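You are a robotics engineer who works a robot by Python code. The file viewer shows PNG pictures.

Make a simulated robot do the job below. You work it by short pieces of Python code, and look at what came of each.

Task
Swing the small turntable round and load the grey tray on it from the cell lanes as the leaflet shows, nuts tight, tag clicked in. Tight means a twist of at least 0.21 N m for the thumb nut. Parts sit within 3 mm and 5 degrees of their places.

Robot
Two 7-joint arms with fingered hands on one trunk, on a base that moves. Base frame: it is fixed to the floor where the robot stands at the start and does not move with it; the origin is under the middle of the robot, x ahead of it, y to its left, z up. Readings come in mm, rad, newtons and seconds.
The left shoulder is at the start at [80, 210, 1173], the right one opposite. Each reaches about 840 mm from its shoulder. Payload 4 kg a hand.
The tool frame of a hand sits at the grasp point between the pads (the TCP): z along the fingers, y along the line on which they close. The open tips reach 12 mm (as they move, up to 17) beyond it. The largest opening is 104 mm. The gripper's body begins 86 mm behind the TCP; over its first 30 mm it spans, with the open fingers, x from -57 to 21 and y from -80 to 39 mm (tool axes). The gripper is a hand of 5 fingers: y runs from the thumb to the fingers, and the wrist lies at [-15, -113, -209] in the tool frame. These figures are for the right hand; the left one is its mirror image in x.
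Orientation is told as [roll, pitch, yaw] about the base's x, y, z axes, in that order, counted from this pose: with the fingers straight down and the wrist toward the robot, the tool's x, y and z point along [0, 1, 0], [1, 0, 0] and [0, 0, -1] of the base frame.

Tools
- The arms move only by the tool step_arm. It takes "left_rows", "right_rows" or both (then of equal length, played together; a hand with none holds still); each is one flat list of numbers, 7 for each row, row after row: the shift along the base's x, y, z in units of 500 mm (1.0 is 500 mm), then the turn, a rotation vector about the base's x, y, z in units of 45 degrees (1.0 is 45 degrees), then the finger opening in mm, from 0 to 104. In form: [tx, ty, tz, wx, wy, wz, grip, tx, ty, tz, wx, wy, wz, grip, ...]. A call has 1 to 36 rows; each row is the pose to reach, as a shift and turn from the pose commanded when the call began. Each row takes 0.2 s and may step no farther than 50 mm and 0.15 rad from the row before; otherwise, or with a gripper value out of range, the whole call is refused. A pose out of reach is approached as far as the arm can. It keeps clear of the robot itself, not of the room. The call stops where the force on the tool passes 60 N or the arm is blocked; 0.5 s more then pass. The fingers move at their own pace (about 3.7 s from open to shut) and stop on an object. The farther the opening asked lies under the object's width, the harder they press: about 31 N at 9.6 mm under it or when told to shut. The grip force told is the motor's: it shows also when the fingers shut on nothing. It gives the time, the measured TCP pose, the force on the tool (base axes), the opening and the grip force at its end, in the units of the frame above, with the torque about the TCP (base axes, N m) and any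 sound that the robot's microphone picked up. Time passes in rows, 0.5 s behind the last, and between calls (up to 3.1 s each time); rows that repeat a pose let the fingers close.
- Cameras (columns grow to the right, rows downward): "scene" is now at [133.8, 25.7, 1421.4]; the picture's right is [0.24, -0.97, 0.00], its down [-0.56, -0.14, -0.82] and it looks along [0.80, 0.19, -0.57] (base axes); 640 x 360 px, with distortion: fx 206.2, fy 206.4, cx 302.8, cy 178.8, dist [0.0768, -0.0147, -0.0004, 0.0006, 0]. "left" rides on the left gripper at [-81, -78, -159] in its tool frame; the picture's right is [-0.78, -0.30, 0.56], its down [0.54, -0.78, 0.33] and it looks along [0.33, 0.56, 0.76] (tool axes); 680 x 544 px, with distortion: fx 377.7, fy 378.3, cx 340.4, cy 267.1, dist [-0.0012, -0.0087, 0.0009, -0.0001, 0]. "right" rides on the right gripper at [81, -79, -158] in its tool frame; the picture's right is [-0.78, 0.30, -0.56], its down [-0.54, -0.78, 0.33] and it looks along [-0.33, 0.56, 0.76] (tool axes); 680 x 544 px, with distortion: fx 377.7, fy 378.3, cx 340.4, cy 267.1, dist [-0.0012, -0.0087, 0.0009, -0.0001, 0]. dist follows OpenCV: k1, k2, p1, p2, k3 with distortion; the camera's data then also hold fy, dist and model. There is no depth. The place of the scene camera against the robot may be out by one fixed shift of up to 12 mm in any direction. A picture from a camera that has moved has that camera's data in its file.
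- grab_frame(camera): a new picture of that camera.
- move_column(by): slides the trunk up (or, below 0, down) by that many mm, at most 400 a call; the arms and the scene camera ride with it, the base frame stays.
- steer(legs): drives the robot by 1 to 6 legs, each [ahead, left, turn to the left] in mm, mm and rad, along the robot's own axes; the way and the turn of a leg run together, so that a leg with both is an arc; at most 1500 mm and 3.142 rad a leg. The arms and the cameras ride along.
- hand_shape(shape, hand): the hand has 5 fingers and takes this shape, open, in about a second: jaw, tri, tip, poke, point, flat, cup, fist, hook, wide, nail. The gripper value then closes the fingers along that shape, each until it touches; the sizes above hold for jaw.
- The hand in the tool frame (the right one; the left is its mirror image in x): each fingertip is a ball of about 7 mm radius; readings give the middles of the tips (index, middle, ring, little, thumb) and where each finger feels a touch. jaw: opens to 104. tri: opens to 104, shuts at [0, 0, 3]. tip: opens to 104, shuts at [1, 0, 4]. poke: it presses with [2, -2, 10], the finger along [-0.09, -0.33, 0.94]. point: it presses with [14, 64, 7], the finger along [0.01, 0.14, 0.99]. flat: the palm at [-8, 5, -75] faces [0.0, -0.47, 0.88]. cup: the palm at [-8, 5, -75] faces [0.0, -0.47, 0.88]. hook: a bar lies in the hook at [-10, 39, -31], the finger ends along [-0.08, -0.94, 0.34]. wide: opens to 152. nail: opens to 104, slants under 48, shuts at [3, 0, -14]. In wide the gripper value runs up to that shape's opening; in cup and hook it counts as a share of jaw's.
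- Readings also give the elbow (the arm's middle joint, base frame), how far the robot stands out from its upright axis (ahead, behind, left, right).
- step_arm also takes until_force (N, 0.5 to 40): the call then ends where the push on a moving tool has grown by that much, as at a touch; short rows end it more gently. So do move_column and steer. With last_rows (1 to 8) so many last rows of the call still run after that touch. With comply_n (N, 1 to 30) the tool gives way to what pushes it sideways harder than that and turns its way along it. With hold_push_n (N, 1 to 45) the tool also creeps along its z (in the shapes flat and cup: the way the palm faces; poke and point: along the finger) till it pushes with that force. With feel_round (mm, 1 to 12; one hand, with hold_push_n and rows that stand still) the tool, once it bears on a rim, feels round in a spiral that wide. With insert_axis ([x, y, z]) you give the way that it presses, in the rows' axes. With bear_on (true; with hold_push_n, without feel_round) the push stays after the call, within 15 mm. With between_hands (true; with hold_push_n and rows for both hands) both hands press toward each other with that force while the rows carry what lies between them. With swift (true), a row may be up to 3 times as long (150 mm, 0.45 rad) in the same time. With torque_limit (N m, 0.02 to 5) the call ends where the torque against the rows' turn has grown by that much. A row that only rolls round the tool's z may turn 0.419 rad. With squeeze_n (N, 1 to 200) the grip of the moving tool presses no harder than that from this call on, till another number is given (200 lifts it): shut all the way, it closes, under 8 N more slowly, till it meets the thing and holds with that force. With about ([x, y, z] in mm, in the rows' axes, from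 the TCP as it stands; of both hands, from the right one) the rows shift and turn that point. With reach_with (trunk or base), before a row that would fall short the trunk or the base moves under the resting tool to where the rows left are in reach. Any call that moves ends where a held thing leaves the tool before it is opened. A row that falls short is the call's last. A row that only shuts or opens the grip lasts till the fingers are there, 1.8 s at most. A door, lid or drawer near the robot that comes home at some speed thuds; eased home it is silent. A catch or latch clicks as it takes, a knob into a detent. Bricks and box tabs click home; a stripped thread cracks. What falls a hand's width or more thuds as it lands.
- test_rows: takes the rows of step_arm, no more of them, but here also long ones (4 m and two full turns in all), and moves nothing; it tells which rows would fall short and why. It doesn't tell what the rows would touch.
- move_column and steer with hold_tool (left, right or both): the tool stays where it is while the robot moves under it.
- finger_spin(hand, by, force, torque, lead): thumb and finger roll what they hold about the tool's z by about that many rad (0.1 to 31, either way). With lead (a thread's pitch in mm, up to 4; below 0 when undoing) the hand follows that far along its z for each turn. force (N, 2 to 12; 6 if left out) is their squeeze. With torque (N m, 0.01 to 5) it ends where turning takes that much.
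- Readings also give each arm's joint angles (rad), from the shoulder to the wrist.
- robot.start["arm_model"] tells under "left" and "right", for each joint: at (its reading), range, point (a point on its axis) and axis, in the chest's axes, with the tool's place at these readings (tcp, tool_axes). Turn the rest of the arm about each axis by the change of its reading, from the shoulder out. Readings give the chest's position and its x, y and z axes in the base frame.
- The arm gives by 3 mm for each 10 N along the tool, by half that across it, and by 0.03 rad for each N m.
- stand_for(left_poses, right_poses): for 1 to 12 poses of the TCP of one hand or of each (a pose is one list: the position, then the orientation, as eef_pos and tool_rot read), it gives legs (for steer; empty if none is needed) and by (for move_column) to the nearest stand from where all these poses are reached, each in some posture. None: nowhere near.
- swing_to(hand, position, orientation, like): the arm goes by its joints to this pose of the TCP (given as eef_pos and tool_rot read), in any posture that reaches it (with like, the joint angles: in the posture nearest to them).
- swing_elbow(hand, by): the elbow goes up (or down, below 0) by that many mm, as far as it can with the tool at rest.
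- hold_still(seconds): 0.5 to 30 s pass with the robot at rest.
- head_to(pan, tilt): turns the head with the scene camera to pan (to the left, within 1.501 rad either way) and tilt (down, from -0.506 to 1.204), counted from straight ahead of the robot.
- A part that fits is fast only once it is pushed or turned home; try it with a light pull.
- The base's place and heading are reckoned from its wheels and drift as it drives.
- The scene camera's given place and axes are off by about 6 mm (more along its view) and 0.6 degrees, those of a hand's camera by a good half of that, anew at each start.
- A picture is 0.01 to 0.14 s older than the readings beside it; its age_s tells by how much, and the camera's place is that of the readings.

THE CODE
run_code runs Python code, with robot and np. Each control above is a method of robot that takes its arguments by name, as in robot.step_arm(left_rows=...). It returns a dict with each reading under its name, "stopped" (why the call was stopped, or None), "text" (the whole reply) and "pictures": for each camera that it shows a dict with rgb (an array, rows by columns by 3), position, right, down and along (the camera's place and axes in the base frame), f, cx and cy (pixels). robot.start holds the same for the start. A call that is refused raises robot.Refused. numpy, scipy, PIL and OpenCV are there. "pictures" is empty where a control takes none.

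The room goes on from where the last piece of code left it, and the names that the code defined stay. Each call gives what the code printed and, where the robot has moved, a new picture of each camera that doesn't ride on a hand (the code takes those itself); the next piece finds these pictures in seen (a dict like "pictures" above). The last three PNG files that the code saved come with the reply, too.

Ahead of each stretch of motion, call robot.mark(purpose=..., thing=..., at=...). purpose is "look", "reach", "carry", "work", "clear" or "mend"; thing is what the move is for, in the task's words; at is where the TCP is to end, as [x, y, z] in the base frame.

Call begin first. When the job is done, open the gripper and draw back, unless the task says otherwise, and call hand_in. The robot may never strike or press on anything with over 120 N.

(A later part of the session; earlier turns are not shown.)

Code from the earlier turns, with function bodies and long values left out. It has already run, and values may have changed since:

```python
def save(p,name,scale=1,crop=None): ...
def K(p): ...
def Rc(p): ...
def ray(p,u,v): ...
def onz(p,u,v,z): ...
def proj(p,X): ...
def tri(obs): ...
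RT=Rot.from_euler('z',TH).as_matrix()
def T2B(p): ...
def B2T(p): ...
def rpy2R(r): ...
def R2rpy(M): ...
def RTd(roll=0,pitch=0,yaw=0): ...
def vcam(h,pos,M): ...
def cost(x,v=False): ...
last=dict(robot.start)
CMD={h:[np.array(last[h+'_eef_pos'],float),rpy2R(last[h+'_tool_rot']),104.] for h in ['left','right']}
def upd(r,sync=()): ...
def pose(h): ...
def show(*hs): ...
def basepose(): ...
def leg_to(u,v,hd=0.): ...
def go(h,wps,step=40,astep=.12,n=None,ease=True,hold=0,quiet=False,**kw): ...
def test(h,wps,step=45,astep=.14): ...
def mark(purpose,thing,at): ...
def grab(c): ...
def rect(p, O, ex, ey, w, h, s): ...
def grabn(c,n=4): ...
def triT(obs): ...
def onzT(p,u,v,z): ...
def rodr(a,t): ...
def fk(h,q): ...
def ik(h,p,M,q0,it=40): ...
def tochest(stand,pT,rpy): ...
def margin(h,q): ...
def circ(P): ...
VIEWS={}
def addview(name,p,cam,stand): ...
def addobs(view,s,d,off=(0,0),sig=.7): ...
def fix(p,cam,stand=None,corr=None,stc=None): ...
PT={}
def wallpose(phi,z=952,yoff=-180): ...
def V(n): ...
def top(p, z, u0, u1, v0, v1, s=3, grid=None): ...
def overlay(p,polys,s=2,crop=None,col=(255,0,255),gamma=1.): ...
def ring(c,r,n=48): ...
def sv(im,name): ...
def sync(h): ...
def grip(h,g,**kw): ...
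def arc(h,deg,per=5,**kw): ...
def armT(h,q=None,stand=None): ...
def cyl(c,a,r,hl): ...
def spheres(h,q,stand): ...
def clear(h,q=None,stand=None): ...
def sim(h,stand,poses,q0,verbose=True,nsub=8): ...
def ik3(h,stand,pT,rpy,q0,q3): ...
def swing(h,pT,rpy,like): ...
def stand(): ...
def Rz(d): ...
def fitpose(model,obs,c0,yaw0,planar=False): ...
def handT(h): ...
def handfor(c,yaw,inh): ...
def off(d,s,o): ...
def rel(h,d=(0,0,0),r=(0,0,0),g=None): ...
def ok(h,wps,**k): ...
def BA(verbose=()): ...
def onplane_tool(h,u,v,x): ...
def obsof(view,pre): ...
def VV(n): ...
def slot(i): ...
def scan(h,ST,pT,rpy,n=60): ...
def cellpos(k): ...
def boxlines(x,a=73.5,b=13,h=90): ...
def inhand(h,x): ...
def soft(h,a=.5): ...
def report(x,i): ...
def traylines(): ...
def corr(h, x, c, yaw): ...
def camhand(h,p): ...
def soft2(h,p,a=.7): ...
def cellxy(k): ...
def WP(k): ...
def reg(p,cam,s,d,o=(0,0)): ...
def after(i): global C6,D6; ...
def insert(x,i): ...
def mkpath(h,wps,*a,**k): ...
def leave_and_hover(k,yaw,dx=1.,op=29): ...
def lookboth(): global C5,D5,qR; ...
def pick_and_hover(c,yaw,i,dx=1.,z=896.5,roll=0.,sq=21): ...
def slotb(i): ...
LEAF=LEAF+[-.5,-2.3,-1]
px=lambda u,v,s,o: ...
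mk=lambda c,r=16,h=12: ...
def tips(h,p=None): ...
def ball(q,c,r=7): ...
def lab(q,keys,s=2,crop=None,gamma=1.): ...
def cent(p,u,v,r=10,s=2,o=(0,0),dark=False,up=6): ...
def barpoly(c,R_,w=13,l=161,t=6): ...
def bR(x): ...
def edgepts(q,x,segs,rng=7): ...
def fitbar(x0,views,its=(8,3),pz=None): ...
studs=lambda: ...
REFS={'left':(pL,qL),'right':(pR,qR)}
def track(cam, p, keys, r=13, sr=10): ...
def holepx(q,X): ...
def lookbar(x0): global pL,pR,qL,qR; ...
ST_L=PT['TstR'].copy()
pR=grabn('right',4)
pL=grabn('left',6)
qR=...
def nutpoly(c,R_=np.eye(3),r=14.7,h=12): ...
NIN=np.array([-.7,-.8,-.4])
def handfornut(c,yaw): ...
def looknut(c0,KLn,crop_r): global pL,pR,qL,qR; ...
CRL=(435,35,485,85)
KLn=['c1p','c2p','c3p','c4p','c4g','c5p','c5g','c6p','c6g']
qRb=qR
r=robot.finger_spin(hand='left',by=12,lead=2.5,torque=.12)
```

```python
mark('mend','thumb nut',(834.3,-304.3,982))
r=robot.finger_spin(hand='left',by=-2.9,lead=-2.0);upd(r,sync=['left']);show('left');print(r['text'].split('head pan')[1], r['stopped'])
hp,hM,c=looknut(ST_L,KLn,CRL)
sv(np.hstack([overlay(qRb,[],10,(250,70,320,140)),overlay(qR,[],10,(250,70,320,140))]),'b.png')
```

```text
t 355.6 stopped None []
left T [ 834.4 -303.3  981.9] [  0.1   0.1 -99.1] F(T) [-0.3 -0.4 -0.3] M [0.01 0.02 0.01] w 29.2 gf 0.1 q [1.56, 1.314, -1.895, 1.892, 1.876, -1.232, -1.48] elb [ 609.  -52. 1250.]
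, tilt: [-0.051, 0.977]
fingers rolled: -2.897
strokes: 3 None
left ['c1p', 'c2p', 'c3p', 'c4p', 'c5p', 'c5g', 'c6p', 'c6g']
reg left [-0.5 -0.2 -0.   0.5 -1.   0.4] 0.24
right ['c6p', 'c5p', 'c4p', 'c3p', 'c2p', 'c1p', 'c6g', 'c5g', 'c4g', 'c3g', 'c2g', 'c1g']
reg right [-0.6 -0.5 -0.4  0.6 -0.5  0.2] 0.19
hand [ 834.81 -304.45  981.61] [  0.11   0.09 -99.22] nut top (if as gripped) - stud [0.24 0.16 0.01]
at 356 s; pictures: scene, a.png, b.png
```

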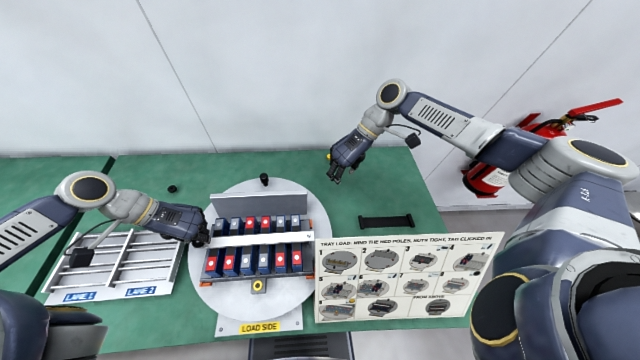

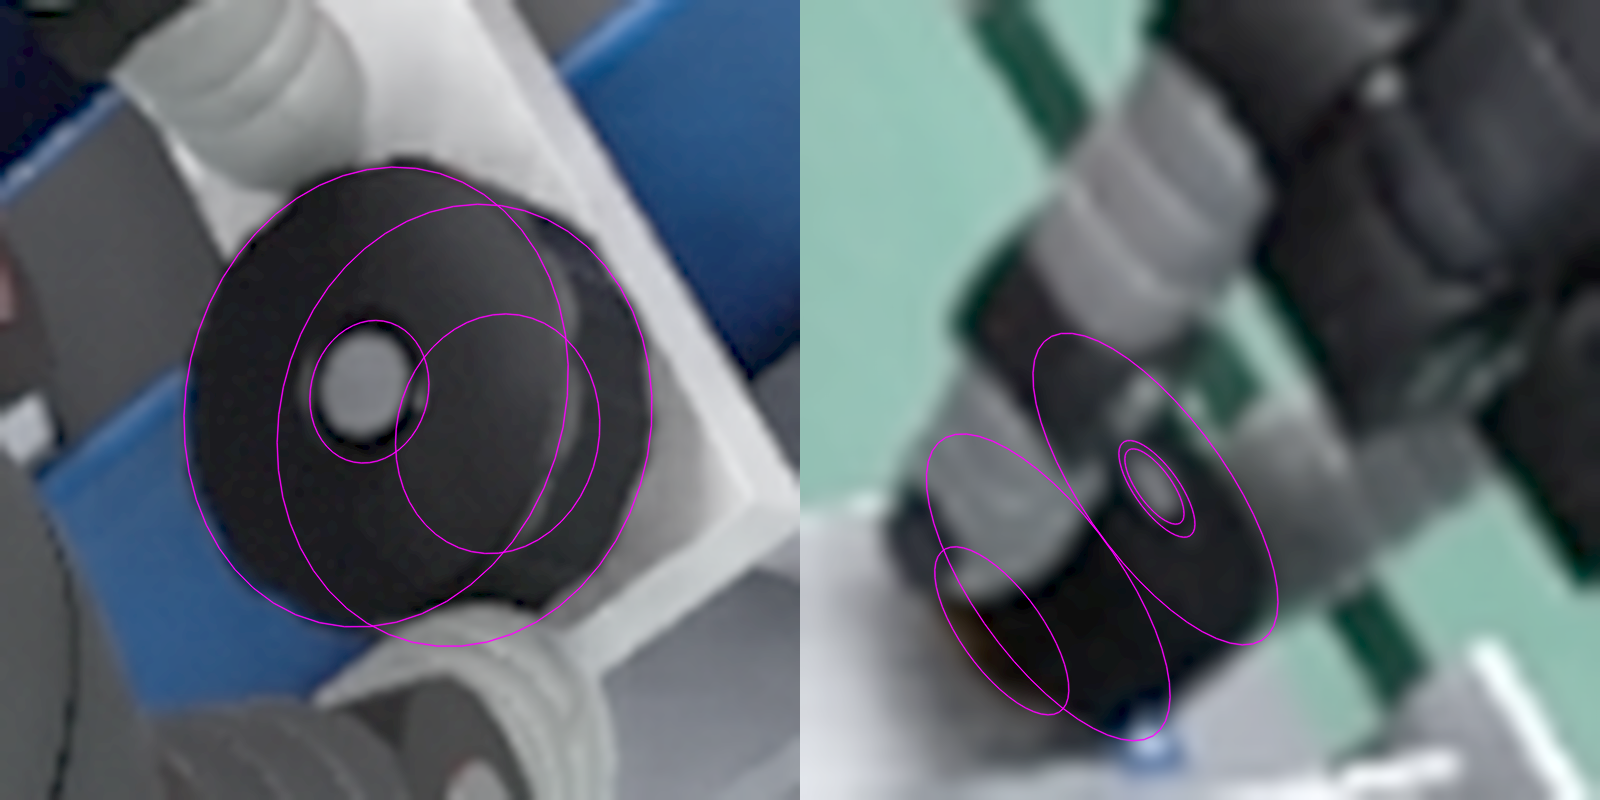

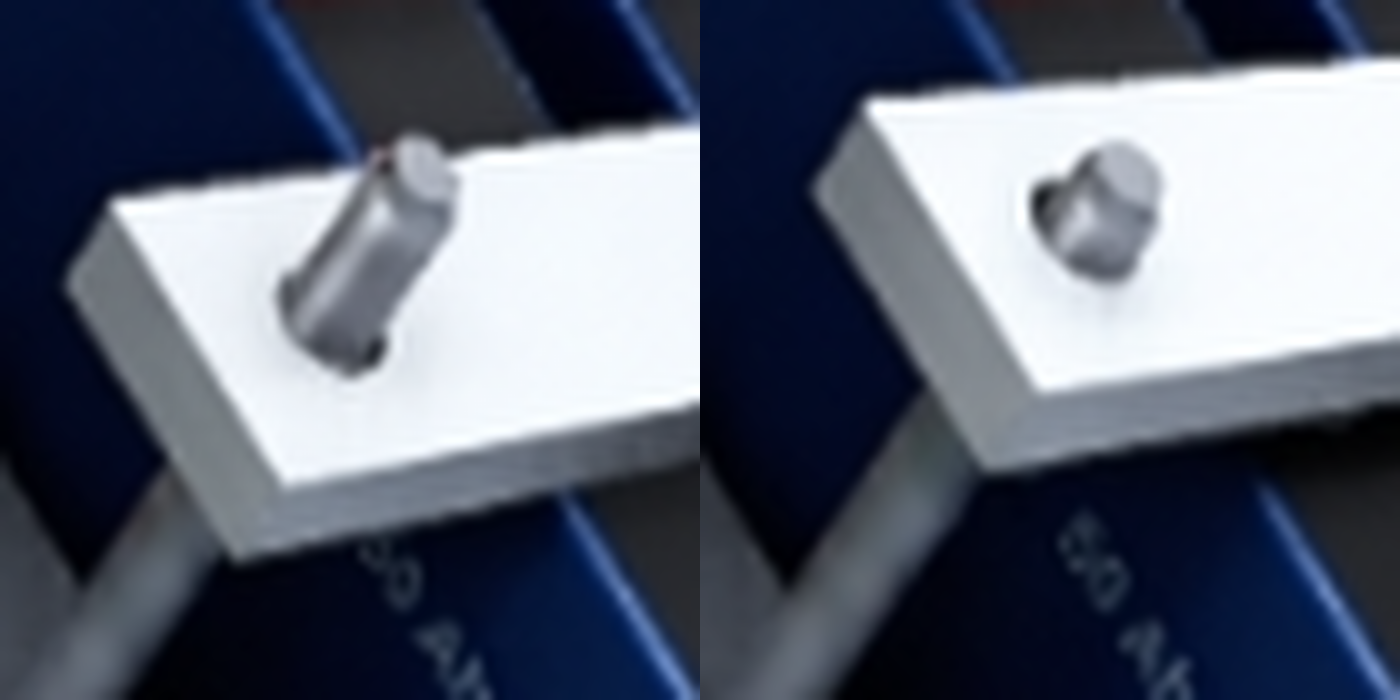

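```python
pLc=pL
r=robot.finger_spin(hand='left',by=-4.4);upd(r,sync=['left']);show('left');print(r['text'].split('head pan')[1], r['stopped'])
hp,hM,c=looknut(ST_L,KLn,CRL)
sv(np.hstack([overlay(qRb,[],10,(250,70,320,140)),overlay(qR,[],10,(250,70,320,140))]),'b.png')
```

```text
t 372.3 stopped None []
left T [ 834.5 -303.3  981.9] [  0.1   0.  -99.1] F(T) [-0.1 -0.2 -0.2] M [-0.01 -0.02 -0.02] w 28.7 gf 0.1 q [1.56, 1.314, -1.895, 1.892, 1.876, -1.232, -1.48] elb [ 609.  -52. 1250.]
, tilt: [-0.051, 0.977]
fingers rolled: -4.433
strokes: 7 None
left ['c1p', 'c2p', 'c3p', 'c4p', 'c5p', 'c5g', 'c6p', 'c6g']
reg left [-0.5 -0.1 -0.1  0.9 -1.   0.7] 0.26
right ['c6p', 'c5p', 'c4p', 'c3p', 'c2p', 'c1p', 'c6g', 'c5g', 'c4g', 'c3g', 'c2g', 'c1g']
reg right [-0.6 -0.5 -0.4  0.6 -0.3  0.2] 0.19
hand [ 834.79 -304.5   981.62] [  0.13   0.07 -99.24] nut top (if as gripped) - stud [0.23 0.1  0.02]
at 372 s; pictures: scene, a.png, b.png
```

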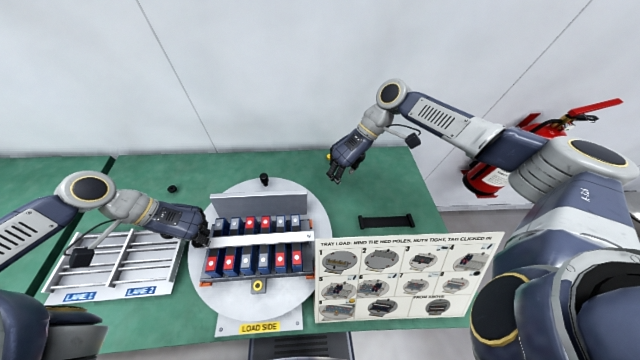

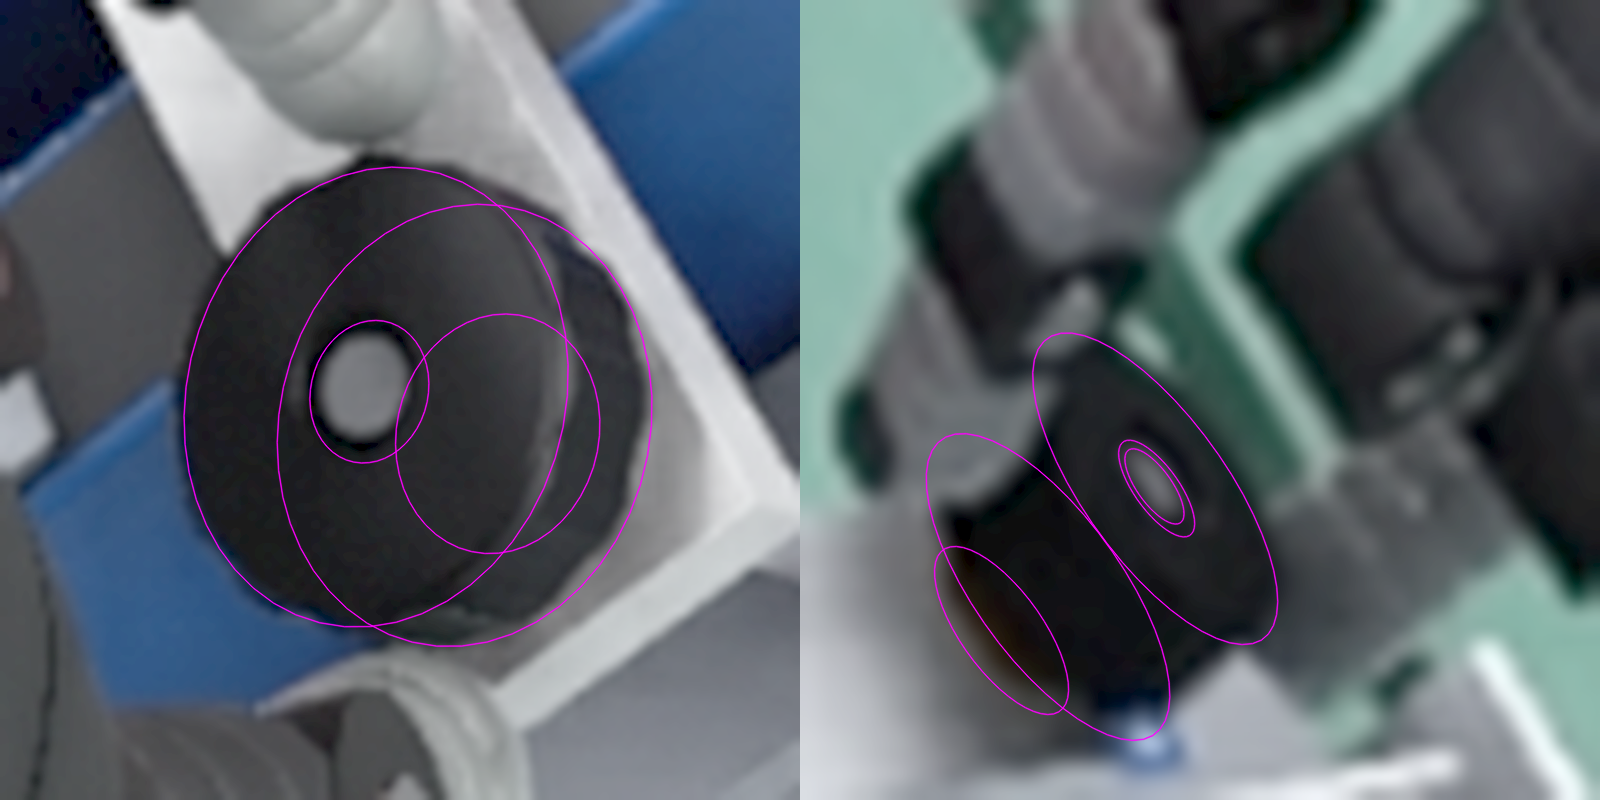

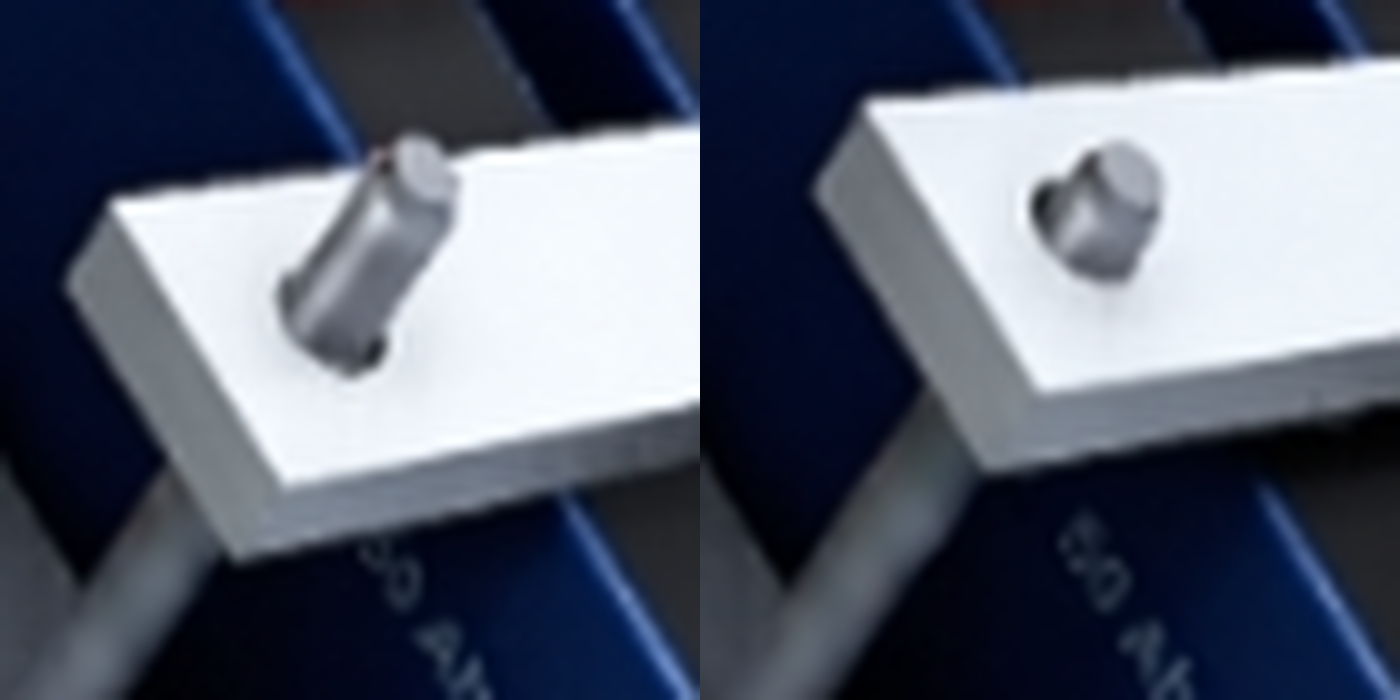

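```python
def go2(WL,WR,n,**kw):
    a,ea=mkpath('left',WL,40,.12,n,True);b,eb=mkpath('right',WR,40,.12,n,True)
    args=dict(left_rows=[float(x) for x in a.ravel()],right_rows=[float(x) for x in b.ravel()])
    t=robot.test_rows(**args)['text']
    if not t.startswith('every row'): raise RuntimeError(t)
    r=robot.step_arm(**args,**kw);CMD['left']=ea;CMD['right']=eb;upd(r,sync=['left','right'] if r['stopped'] else []);show('left','right');return r
soft2('left',pL);CMD['left'][2]=29
N1p=np.array([1108.3,-83.0,820.3])
WL=[((835,-304,1008),(0,0,-97),42),((960,-190,995),(0,0,-62),42),((1100,-88,885),(0,0,-22),42),((N1p[0],N1p[1],842),(0,0,-20),42)]
WR=[((905,-545,1020),(0,0,162),40),((832,-495,1006),(0,0,178.6),40),((828,-494,988),(0,0,178.6),40)]
sim('left',stand(),WL,last['left_joint angles']);sim('right',stand(),WR+[((828,-494,966),(0,0,178.6),40)],last['right_joint angles'])
ok('left',WL+[((N1p[0],N1p[1],819),None,None)])
mark('mend','bar',(828,-494,971.5))
go2(WL,WR,17);print(clear('right'),last['left_fingertips'])
REFS_R4e=REFS['right'];REFS['right']=(VIEWS['R4d'][0],VV('R4d'))
pR=grabn('right',4);pL=grabn('left',4);qR=track('right',pR,['c6p','c5p','c6g','c5g','c4g','c3g','c2g']);qL=fix(pL,'left')
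sv(overlay(qR,studs(),2),'a.png');tp=tips('left',pL)
sv(overlay(qL,mk(N1p,14.7)+[ball(qL,tp[0]),ball(qL,tp[4])],5,(260,230,460,430),gamma=.6),'b.png');print(camhand('left',pL)[0])
```

```text
offset [ 0.  -0.4 -0.4] [ 0.1 -0.  -0. ]
[ 835 -304 1008] [  0   0 -97] err 0.000 m 0.30 [ 1.57  1.36 -1.84  1.92  1.92 -1.25 -1.42] elb [ 602.  -51. 1261.] wr [ 864. -193. 1217.] (261, 'hand')
[ 960 -190  995] [  0   0 -62] err 0.000 m 0.38 [ 1.49  1.33 -1.73  1.46  1.97 -1.12 -1.25] elb [ 625.  -53. 1253.] wr [ 920.  -83. 1204.] (278, 'hand')
[1100  -88  885] [  0   0 -22] err 0.000 m 0.69 [ 1.11  1.15 -1.68  0.72  1.94 -0.75 -1.02] elb [ 726.  -94. 1200.] wr [1000.  -32. 1094.] (354, 'upper')
[1108.  -83.  842.] [  0   0 -20] err 0.001 m 0.47 [ 0.99  1.07 -1.6   0.5   2.   -0.73 -1.16] elb [ 748. -118. 1177.] wr [1007.  -30. 1051.] (354, 'upper')
[ 905 -545 1020] [  0   0 162] err 0.000 m 0.40 [ 0.15  1.35 -1.6   1.22  2.01 -1.61 -1.79] elb [ 888. -836. 1256.] wr [1018. -566. 1229.] (94, 'hand')
[ 832 -495 1006] [  0.   0. 179.] err 0.001 m 0.41 [-0.05  1.32 -1.63  1.29  1.98 -1.6  -1.81] elb [ 895. -778. 1248.] wr [ 946. -483. 1215.] (81, 'hand')
[ 828 -494  988] [  0.   0. 179.] err 0.000 m 0.44 [-0.06  1.29 -1.65  1.27  1.96 -1.57 -1.83] elb [ 892. -776. 1239.] wr [ 942. -482. 1197.] (86, 'hand')
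[ 828 -494  966] [  0.   0. 179.] err 0.000 m 0.46 [-0.07  1.25 -1.68  1.24  1.93 -1.54 -1.86] elb [ 890. -773. 1229.] wr [ 942. -482. 1175.] (87, 'hand')
t 376.2 stopped None []
left T [1108.4  -82.5  841.6] [ -0.1   0.1 -19.9] F(T) [ 0.7 -0.8  0.8] M [0.03 0.02 0.01] w 38.2 gf 0.1 q [1.016, 1.073, -1.613, 0.552, 1.97, -0.724, -1.126] elb [ 743. -113. 1178.]
right T [ 828.7 -493.7  987.8] [ -0.1   0.2 178.8] F(T) [-0.2  0.2  0.3] M [0.   0.01 0.01] w 37.8 gf 0.1 q [-0.049, 1.293, -1.649, 1.295, 1.948, -1.567, -1.82] elb [ 893. -777. 1234.]
(87, 'hand') [[-0.4, 28.5, 4.2], [9.6, -3.6, -46.5], [24.9, -6.7, -56.4], [36.2, -8.7, -61.7], [0.2, -28.3, 3.0]]
right ['c6p', 'c5p', 'c6g', 'c5g', 'c4g', 'c3g', 'c2g']
reg right [-1.   0.6  0.6 -0.5 -0.7  0.6] 0.21
[1108.716  -82.869  840.584]
at 376 s; pictures: scene, a.png, b.png
```

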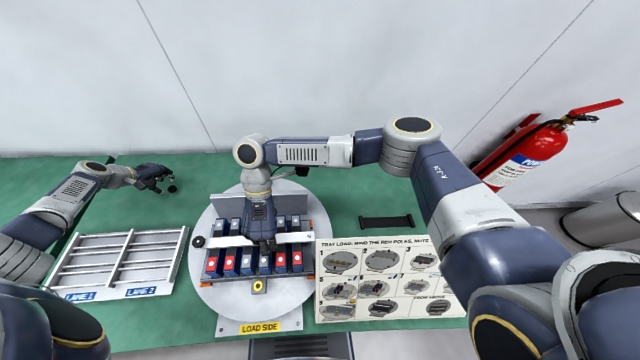

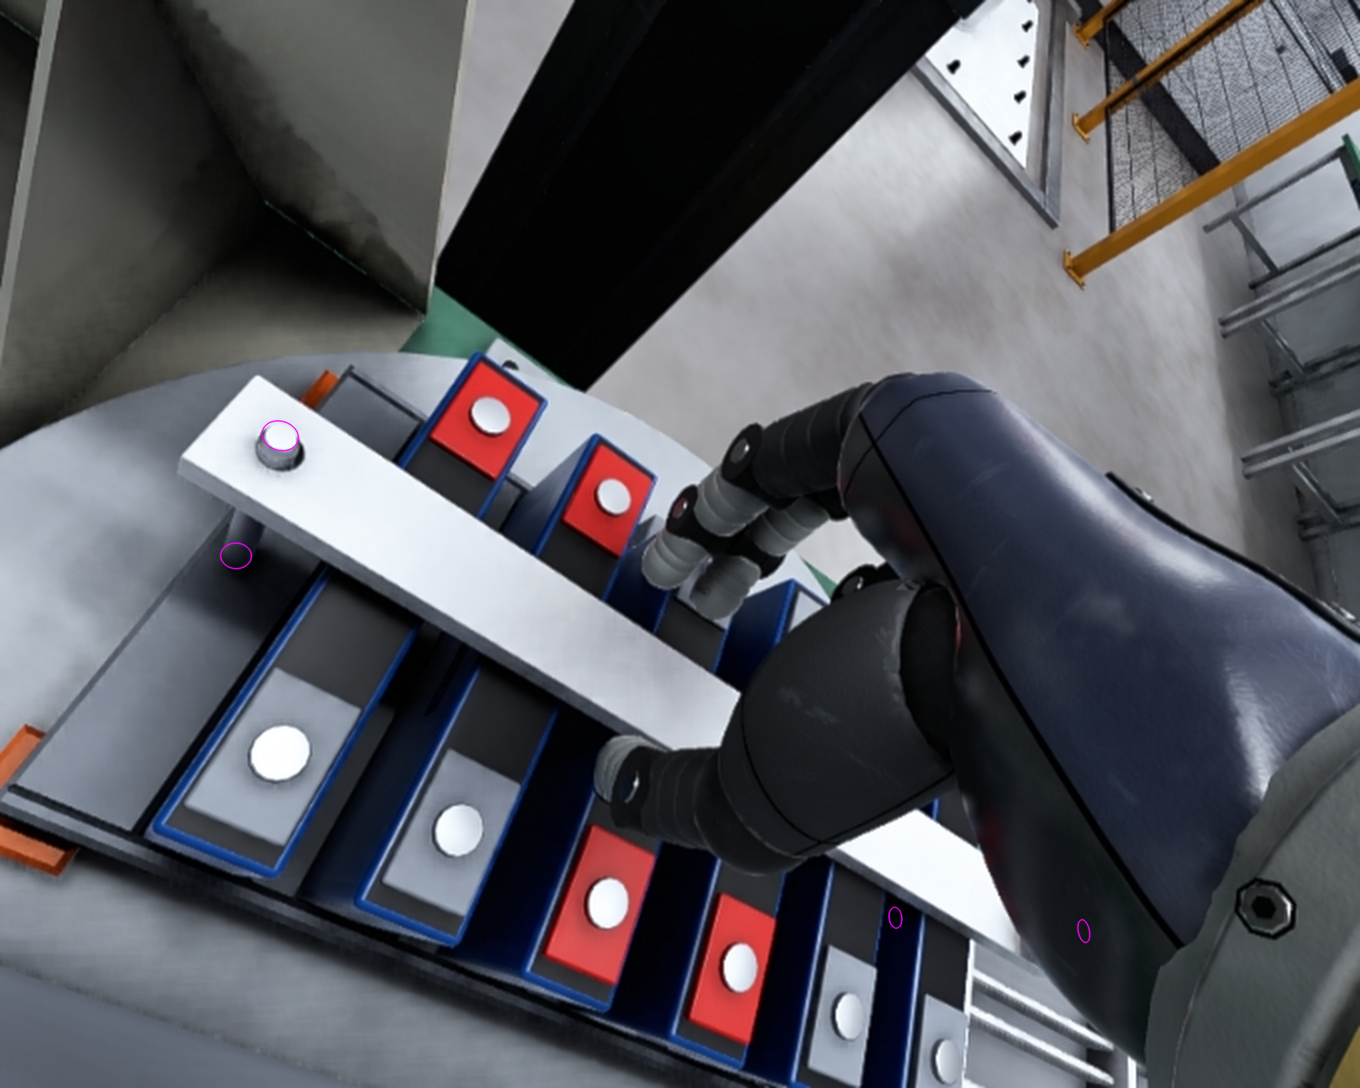

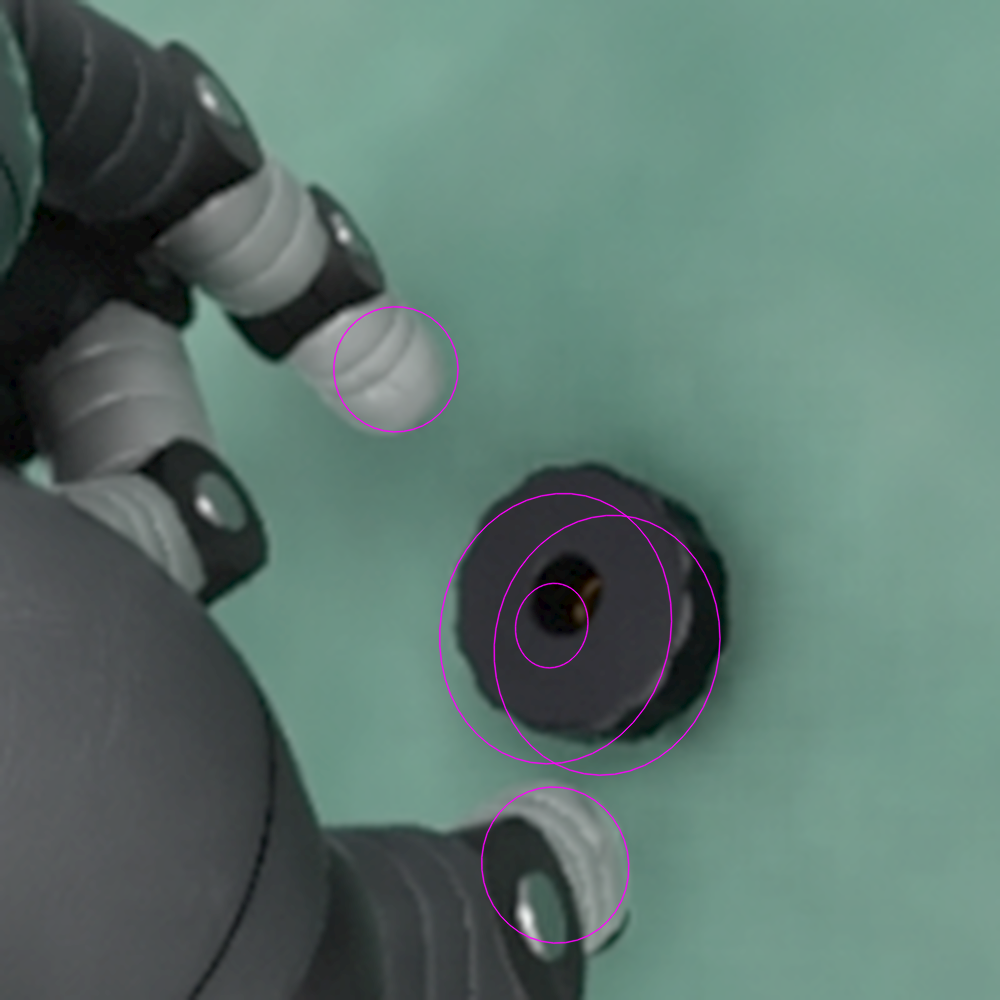

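```python
N1p=onzT(qL,*px(567,594,5,(260,230)),820.0);hl=(camhand('left',pL)[0]+pose('left')[0])/2;print(N1p,hl)
def handreg(h,p,q):
    hp,hM=camhand(h,p);q0=fix(p,h);D=RT.T@Rc(q)@Rc(q0).T@RT
    return B2T(q['position'])+D@(hp-B2T(q0['position'])),D@hM
hr,hMr=handreg('right',pR,qR);print(hr)
for z in (974,975.5):print([onzT(qR,*px(u,v,2,(0,0)),z) for u,v in((257,375),(180,456))])
dl=np.r_[(N1p-camhand('left',pL)[0])[:2]+(RT.T@RTd(0,0,-20)@[.4,.4,0])[:2],819.5-hl[2]];dr=np.array([827.7,-494,971.3])-hr;print(dl,dr)
go2([rel('left',dl)],[rel('right',dr)],5,until_force=3)
pR=grabn('right',3);pL=grabn('left',3);qL=fix(pL,'left');hp,hM=camhand('left',pL)
sv(overlay(qL,nutpoly(hp+hM@NIN),5,(260,230,460,430),gamma=.6),'b.png');save(pR,'a.png',2)
```

```text
[1109.4  -86.6  820. ] [1108.568  -82.672  841.092]
[ 829.483 -492.714  987.346]
[array([ 812.6, -608.1,  974. ]), array([ 838.4, -609.1,  974. ])]
[array([ 813.4, -607.8,  975.5]), array([ 839. , -608.8,  975.5])]
[  1.197  -3.492 -21.592] [ -1.783  -1.286 -16.046]
t 378.3 stopped None []
left T [1111.8  -86.1  821.1] [  0.1   0.1 -20. ] F(T) [ 0.5  0.6 -0.3] M [0.02 0.02 0.01] w 38.2 gf 0.1 q [0.955, 1.033, -1.559, 0.452, 1.99, -0.719, -1.204] elb [ 753. -126. 1163.]
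right T [ 826.9 -495.2  971.3] [ -0.2   0.2 178.8] F(T) [-0.7 -0.2  0. ] M [0.02 0.01 0.02] w 37.8 gf 0.1 q [-0.047, 1.26, -1.663, 1.286, 1.92, -1.548, -1.838] elb [ 889. -777. 1230.]
at 378 s; pictures: scene, b.png, a.png
```

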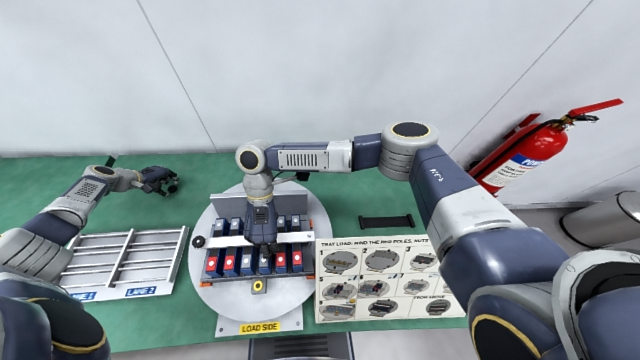

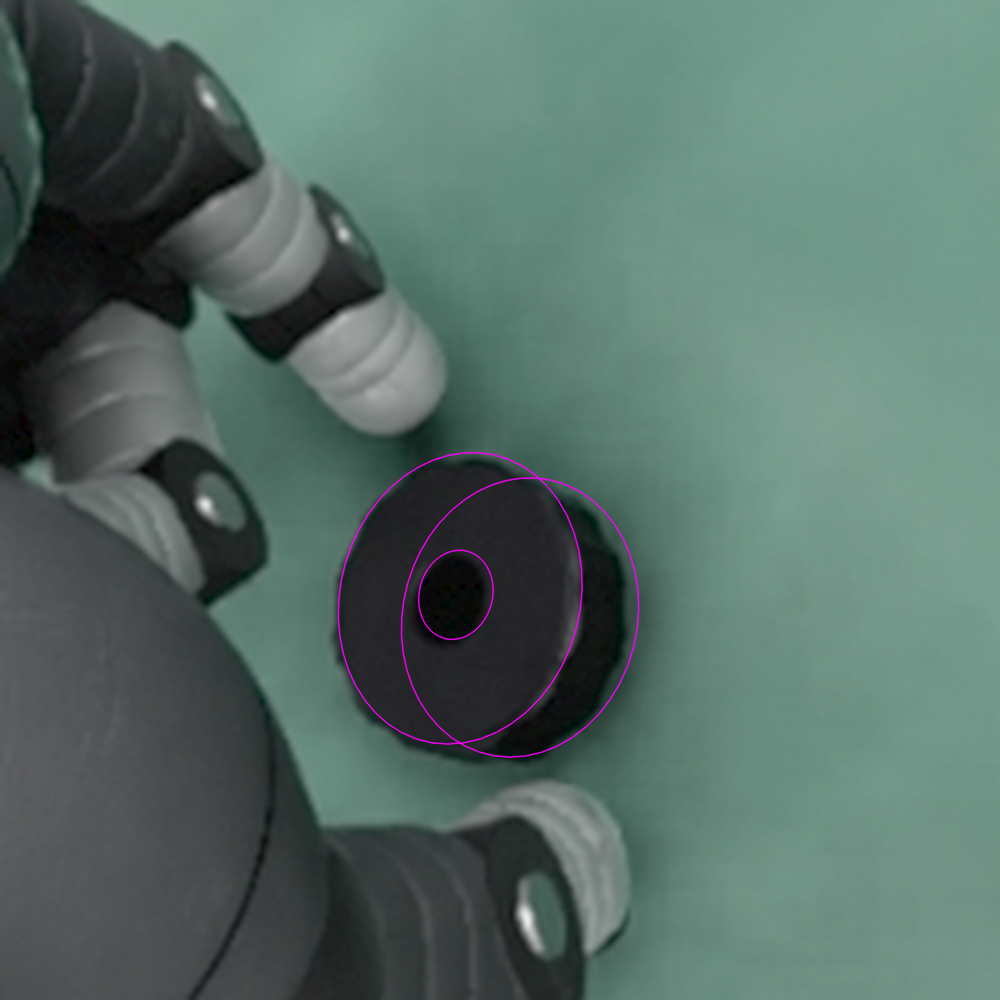

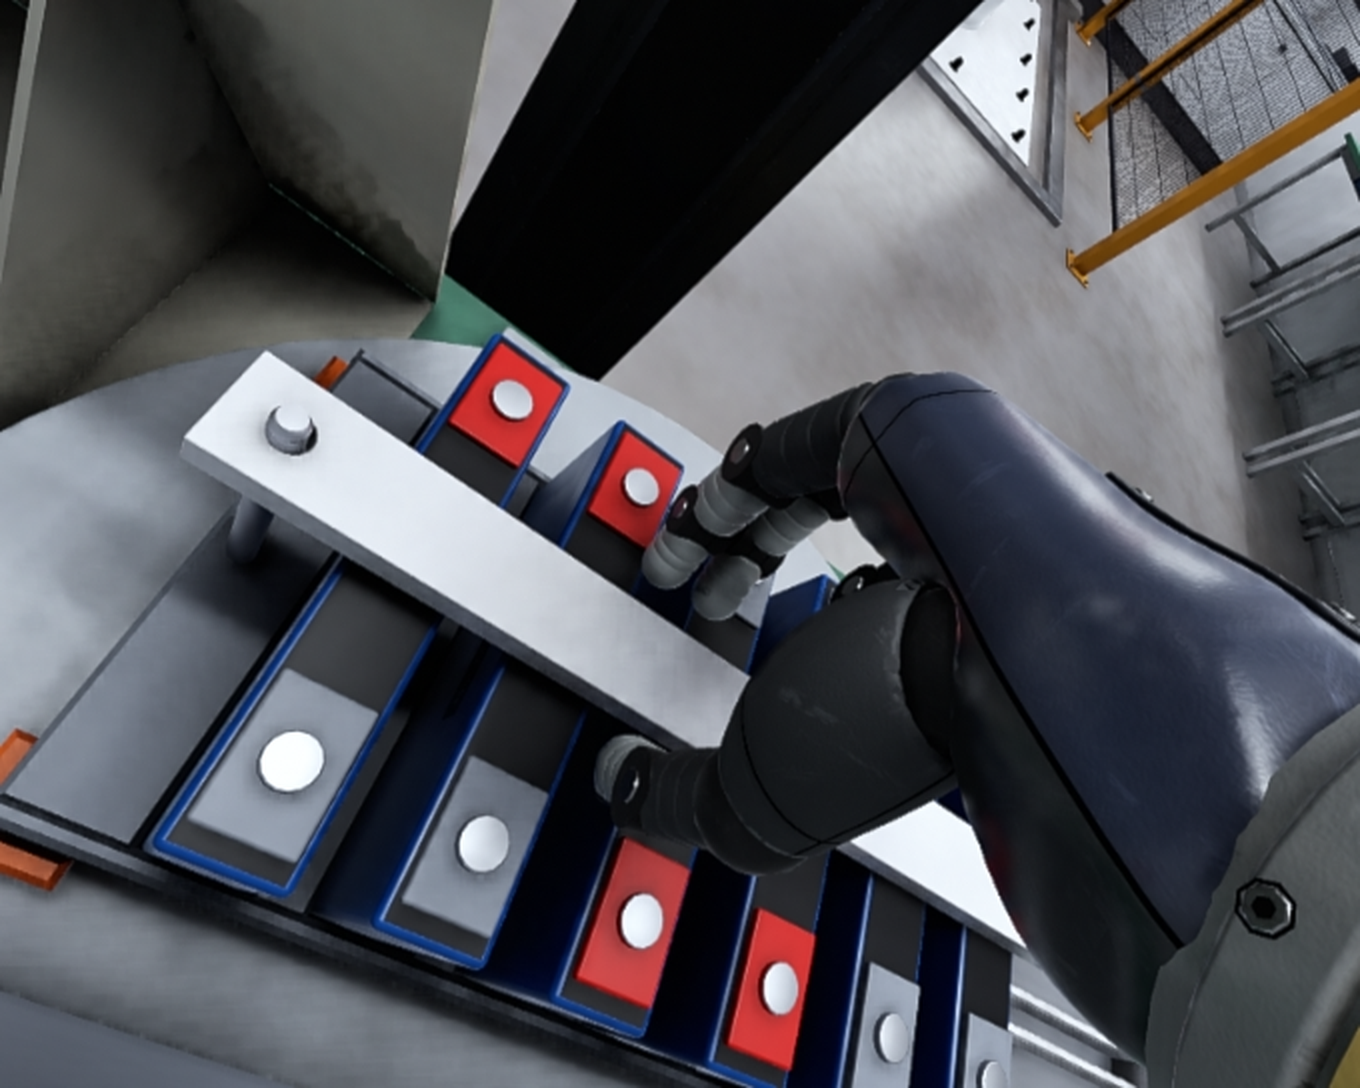

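```python
a,ea=mkpath('left',[rel('left',(-.5,.3,-.5),g=0)],n=1);b,eb=mkpath('right',[rel('right',(.3,0,0),g=0)],n=1)
r=robot.step_arm(left_rows=[float(x) for x in np.tile(a,(4,1)).ravel()],right_rows=[float(x) for x in np.tile(b,(4,1)).ravel()],squeeze_n=8);CMD['left']=ea;CMD['right']=eb;upd(r);show('left','right')
pR=grabn('right',3);pL=grabn('left',3);qL=fix(pL,'left');hp,hM=camhand('left',pL);print(last['left_fingertips'],last['right_fingertips'])
sv(np.hstack([overlay(qL,nutpoly(hp+hM@NIN),8,(305,300,405,400),gamma=.5),overlay(fix(pR,'right'),[],8,(90,165,190,265))]),'a.png')
```

```text
t 380.6 stopped None []
left T [1110.   -86.7  820.2] [ -0.1   0.2 -19.9] F(T) [ 0.2  0.2 -0.5] M [-0.04  0.02 -0.01] w 23.4 gf 7.8 q [0.956, 1.031, -1.559, 0.45, 1.99, -0.719, -1.208] elb [ 753. -126. 1163.]
   left_touch [[-0.5, 14.9, 3.0], None, None, None, [-1.0, -15.3, 3.0]]
right T [ 827.9 -494.8  972.4] [ -0.1   0.1 178.7] F(T) [0.1 0.3 2.3] M [-0.05  0.07 -0.05] w 15.7 gf 8.6 q [-0.047, 1.262, -1.662, 1.286, 1.923, -1.55, -1.834] elb [ 889. -777. 1230.]
   right_touch [[10.2, 11.2, 10.8], None, None, None, [-5.0, -15.2, 10.5]]
[[-0.7, 18.0, 4.0], [7.6, -2.0, -57.5], [24.8, -5.3, -65.3], [37.6, -6.5, -70.2], [0.0, -20.3, 3.0]] [[7.7, 10.6, 3.7], [-8.5, 11.8, 2.8], [-25.1, -6.2, -64.0], [-37.0, -4.9, -70.5], [0.0, -14.1, 2.4]]
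at 381 s; pictures: scene, a.png
```

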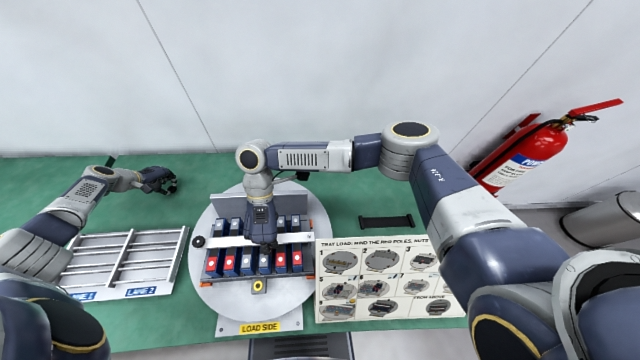

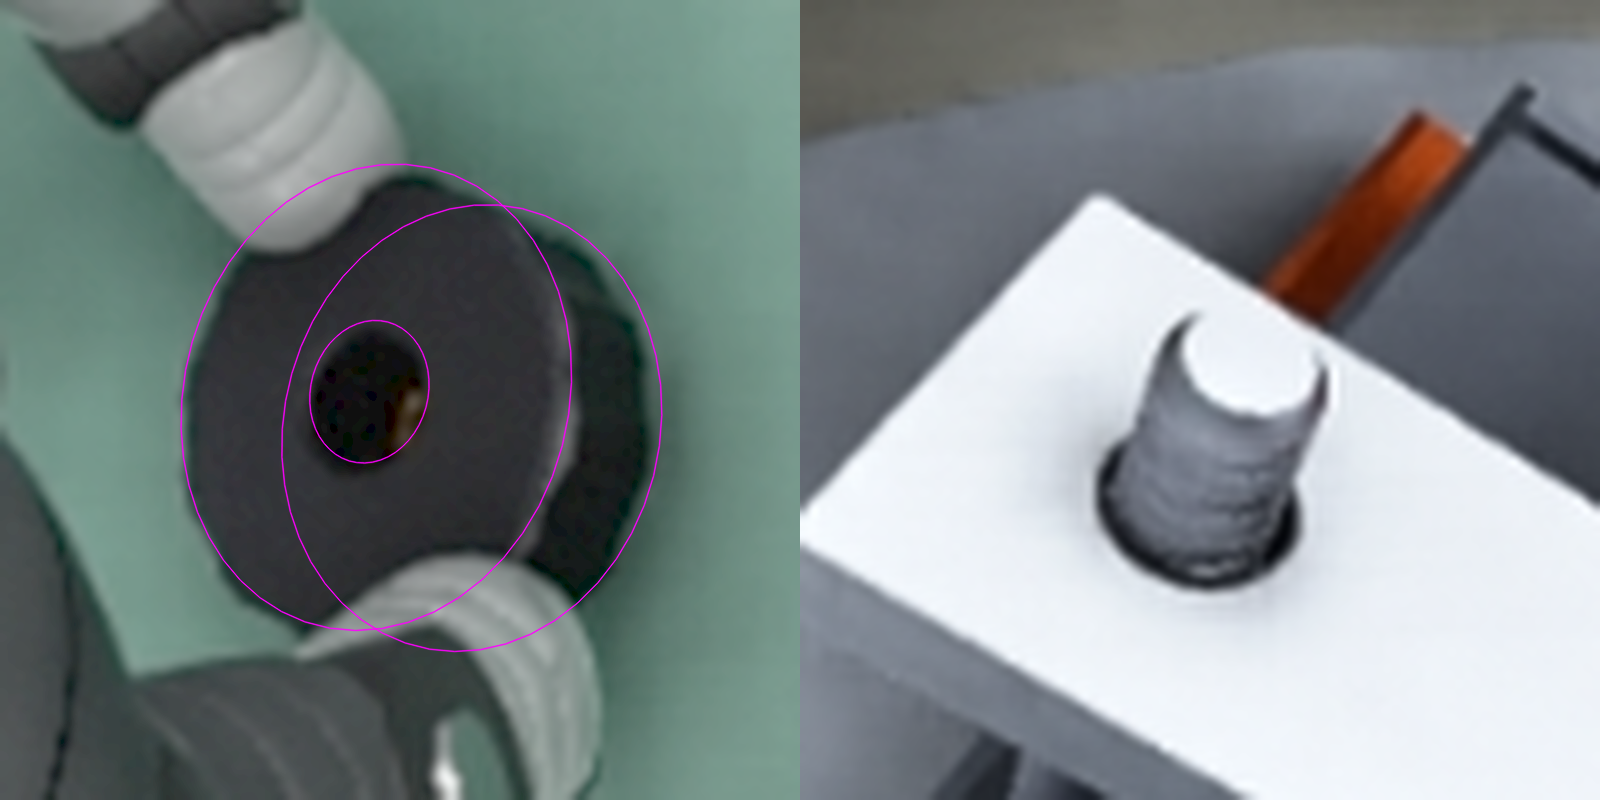

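```python
def go2(WL,WR,n,nL=None,nR=None,sL=0,sR=0,**kw):
    a,ea=mkpath('left',WL,40,.12,nL or n,True);b,eb=mkpath('right',WR,40,.12,nR or n,True)
    pad=lambda r,s,h:np.vstack([np.r_[np.zeros(6),CMD[h][2]][None]]*s+[r]+[r[-1:]]*(n-len(r)-s))
    a,b=pad(a,sL,'left'),pad(b,sR,'right')
    args=dict(left_rows=[float(x) for x in a.ravel()],right_rows=[float(x) for x in b.ravel()])
    t=robot.test_rows(**args)['text']
    if not t.startswith('every row'): raise RuntimeError(t)
    r=robot.step_arm(**args,**kw);CMD['left']=ea;CMD['right']=eb;upd(r,sync=['left','right'] if r['stopped'] else []);show('left','right');return r
ST_R=np.array([826.8,-595.1,981.3]);PT['TstL']=ST_R.copy()
YN2=-70
WL=[((1108,-87,860),(0,0,-20),None),((1005,-205,1015),(0,0,-45),None),((872,-450,1022),(0,0,YN2),None),((836,-578,1008),(0,0,YN2),None)]
WR=[((832,-496,1002),(0,0,178),36),((930,-612,1025),(0,0,150),40),((990,-725,1015),(0,0,116),40)]
qs=sim('left',stand(),WL+[((827.5,-595.5,z),(0,0,y)) for z,y in((1003,-70),(982,-70),(982,-45),(982,-55),(982,-85),(982,-95))],last['left_joint angles'])
print(LEAF.shape if hasattr(LEAF,'shape') else LEAF, LEAF[LEAF[:,2]>1055][:,0].max() if hasattr(LEAF,'shape') else '')
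```

```text
[1108  -87  860] [  0   0 -20] err 0.000 m 0.59 [ 1.05  1.1  -1.63  0.62  1.93 -0.72 -1.05] elb [ 738. -105. 1185.] wr [1006.  -34. 1069.] (355, 'upper')
[1005 -205 1015] [  0   0 -45] err 0.000 m 0.44 [ 1.43  1.39 -1.73  1.53  1.86 -0.91 -0.82] elb [ 646.  -49. 1270.] wr [ 935. -114. 1224.] (355, 'upper')
[ 872 -450 1022] [  0   0 -70] err 0.000 m 0.41 [ 1.14  1.43 -1.91  2.16  1.38 -0.73 -0.19] elb [ 728.  -68. 1285.] wr [ 847. -338. 1231.] (139, 'hand')
[ 836 -578 1008] [  0   0 -70] err 0.000 m 0.43 [ 0.64  1.19 -1.85  2.14  0.84 -0.96  0.45] elb [ 833. -166. 1214.] wr [ 811. -466. 1217.] (33, 'hand')
[ 828. -596. 1003.] [  0   0 -70] err 0.000 m 0.44 [ 0.56  1.15 -1.85  2.12  0.77 -0.99  0.51] elb [ 842. -186. 1202.] wr [ 803. -484. 1212.] (25, 'hand')
[ 828. -596.  982.] [  0   0 -70] err 0.000 m 0.48 [ 0.58  1.1  -1.91  2.09  0.71 -0.95  0.5 ] elb [ 836. -185. 1192.] wr [ 803. -484. 1191.] (25, 'hand')
[ 828. -596.  982.] [  0   0 -45] err 0.000 m 0.42 [ 0.52  0.88 -1.89  2.15  0.32 -1.33  0.95] elb [ 813. -215. 1134.] wr [ 758. -505. 1191.] (20, 'hand')
[ 828. -596.  982.] [  0   0 -55] err 0.000 m 0.43 [ 0.56  0.97 -1.9   2.14  0.46 -1.17  0.79] elb [ 821. -199. 1155.] wr [ 775. -494. 1191.] (21, 'hand')
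[ 828. -596.  982.] [  0   0 -85] err 0.000 m 0.56 [ 0.55  1.26 -1.93  2.01  1.04 -0.76  0.15] elb [ 855. -184. 1235.] wr [ 833. -481. 1191.] (19, 'hand')
[ 828. -596.  982.] [  0   0 -95] err 0.001 m 0.62 [ 0.51  1.32 -1.94  1.95  1.3  -0.69 -0.16] elb [ 865. -190. 1255.] wr [ 852. -484. 1191.] (15, 'hand')
(1333, 3) 787.0
at 381 s; pictures: none, as the robot has not moved
```

```python
mark('clear','bar',WR[-1][0])
go('right',[rel('right',(0,0,2.5),g=30)],n=1,hold=1)
mark('carry','thumb nut',(827.5,-595.5,986))
go2(WL,WR,22,nR=13);print(clear('left'),clear('right'),last['left_fingertips'])
pR=grabn('right',4);pL=grabn('left',5);REFS['right']=REFS_R4e
qR=track('right',pR,['c6p','c5p','c4p','c3p','c2p','c1p','c6g','c5g','c4g','c3g','c2g','c1g']);qL=fix(pL,'left')
kk=[k for k in PT if k[0]=='c' and k[-1]!='v' or k.startswith(('Tst','lfTL','Tsock'))]
sv(lab(qR,kk,3,(200,0,680,300)),'a.png');sv(lab(qL,kk),'b.png')
```

```text
t 381.5 stopped None []
right T [ 827.7 -494.6  974.4] [ -0.1   0.2 178.8] F(T) [-0.2 -0.3  0.4] M [ 0.01 -0.    0.01] w 26.1 gf 0.0 q [-0.047, 1.264, -1.66, 1.288, 1.923, -1.553, -1.834] elb [ 890. -778. 1231.]
t 387.1 stopped None []
left T [ 838.  -579.1 1009. ] [  0.1   0.  -70.2] F(T) [-0.1 -0.4 -0.4] M [-0.02 -0.    0.  ] w 23.4 gf 8.6 q [0.637, 1.206, -1.857, 2.149, 0.834, -0.951, 0.464] elb [ 836. -165. 1216.]
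   left_touch [[0.4, 14.1, 4.3], None, None, None, [-1.0, -14.5, 3.1]]
right T [ 990.7 -725.4 1015.7] [ -0.2   0.2 116. ] F(T) [ 0.8  0.5 -0.2] M [-0.01  0.03 -0.01] w 36.2 gf 0.0 q [0.749, 1.34, -1.602, 1.269, 2.004, -1.456, -1.588] elb [ 797. -986. 1248.]
(31, 'hand') (112, 'elbow') [[-0.7, 18.0, 4.0], [7.6, -2.0, -57.5], [24.8, -5.3, -65.3], [37.6, -6.5, -70.2], [0.0, -20.3, 3.0]]
right ['c6p', 'c5p', 'c6g', 'c5g', 'c4g', 'c3g', 'c2g']
reg right [-0.8  0.2  0.3 -0.8 -1.3 -0. ] 0.21
at 387 s; pictures: scene, a.png, b.png
```

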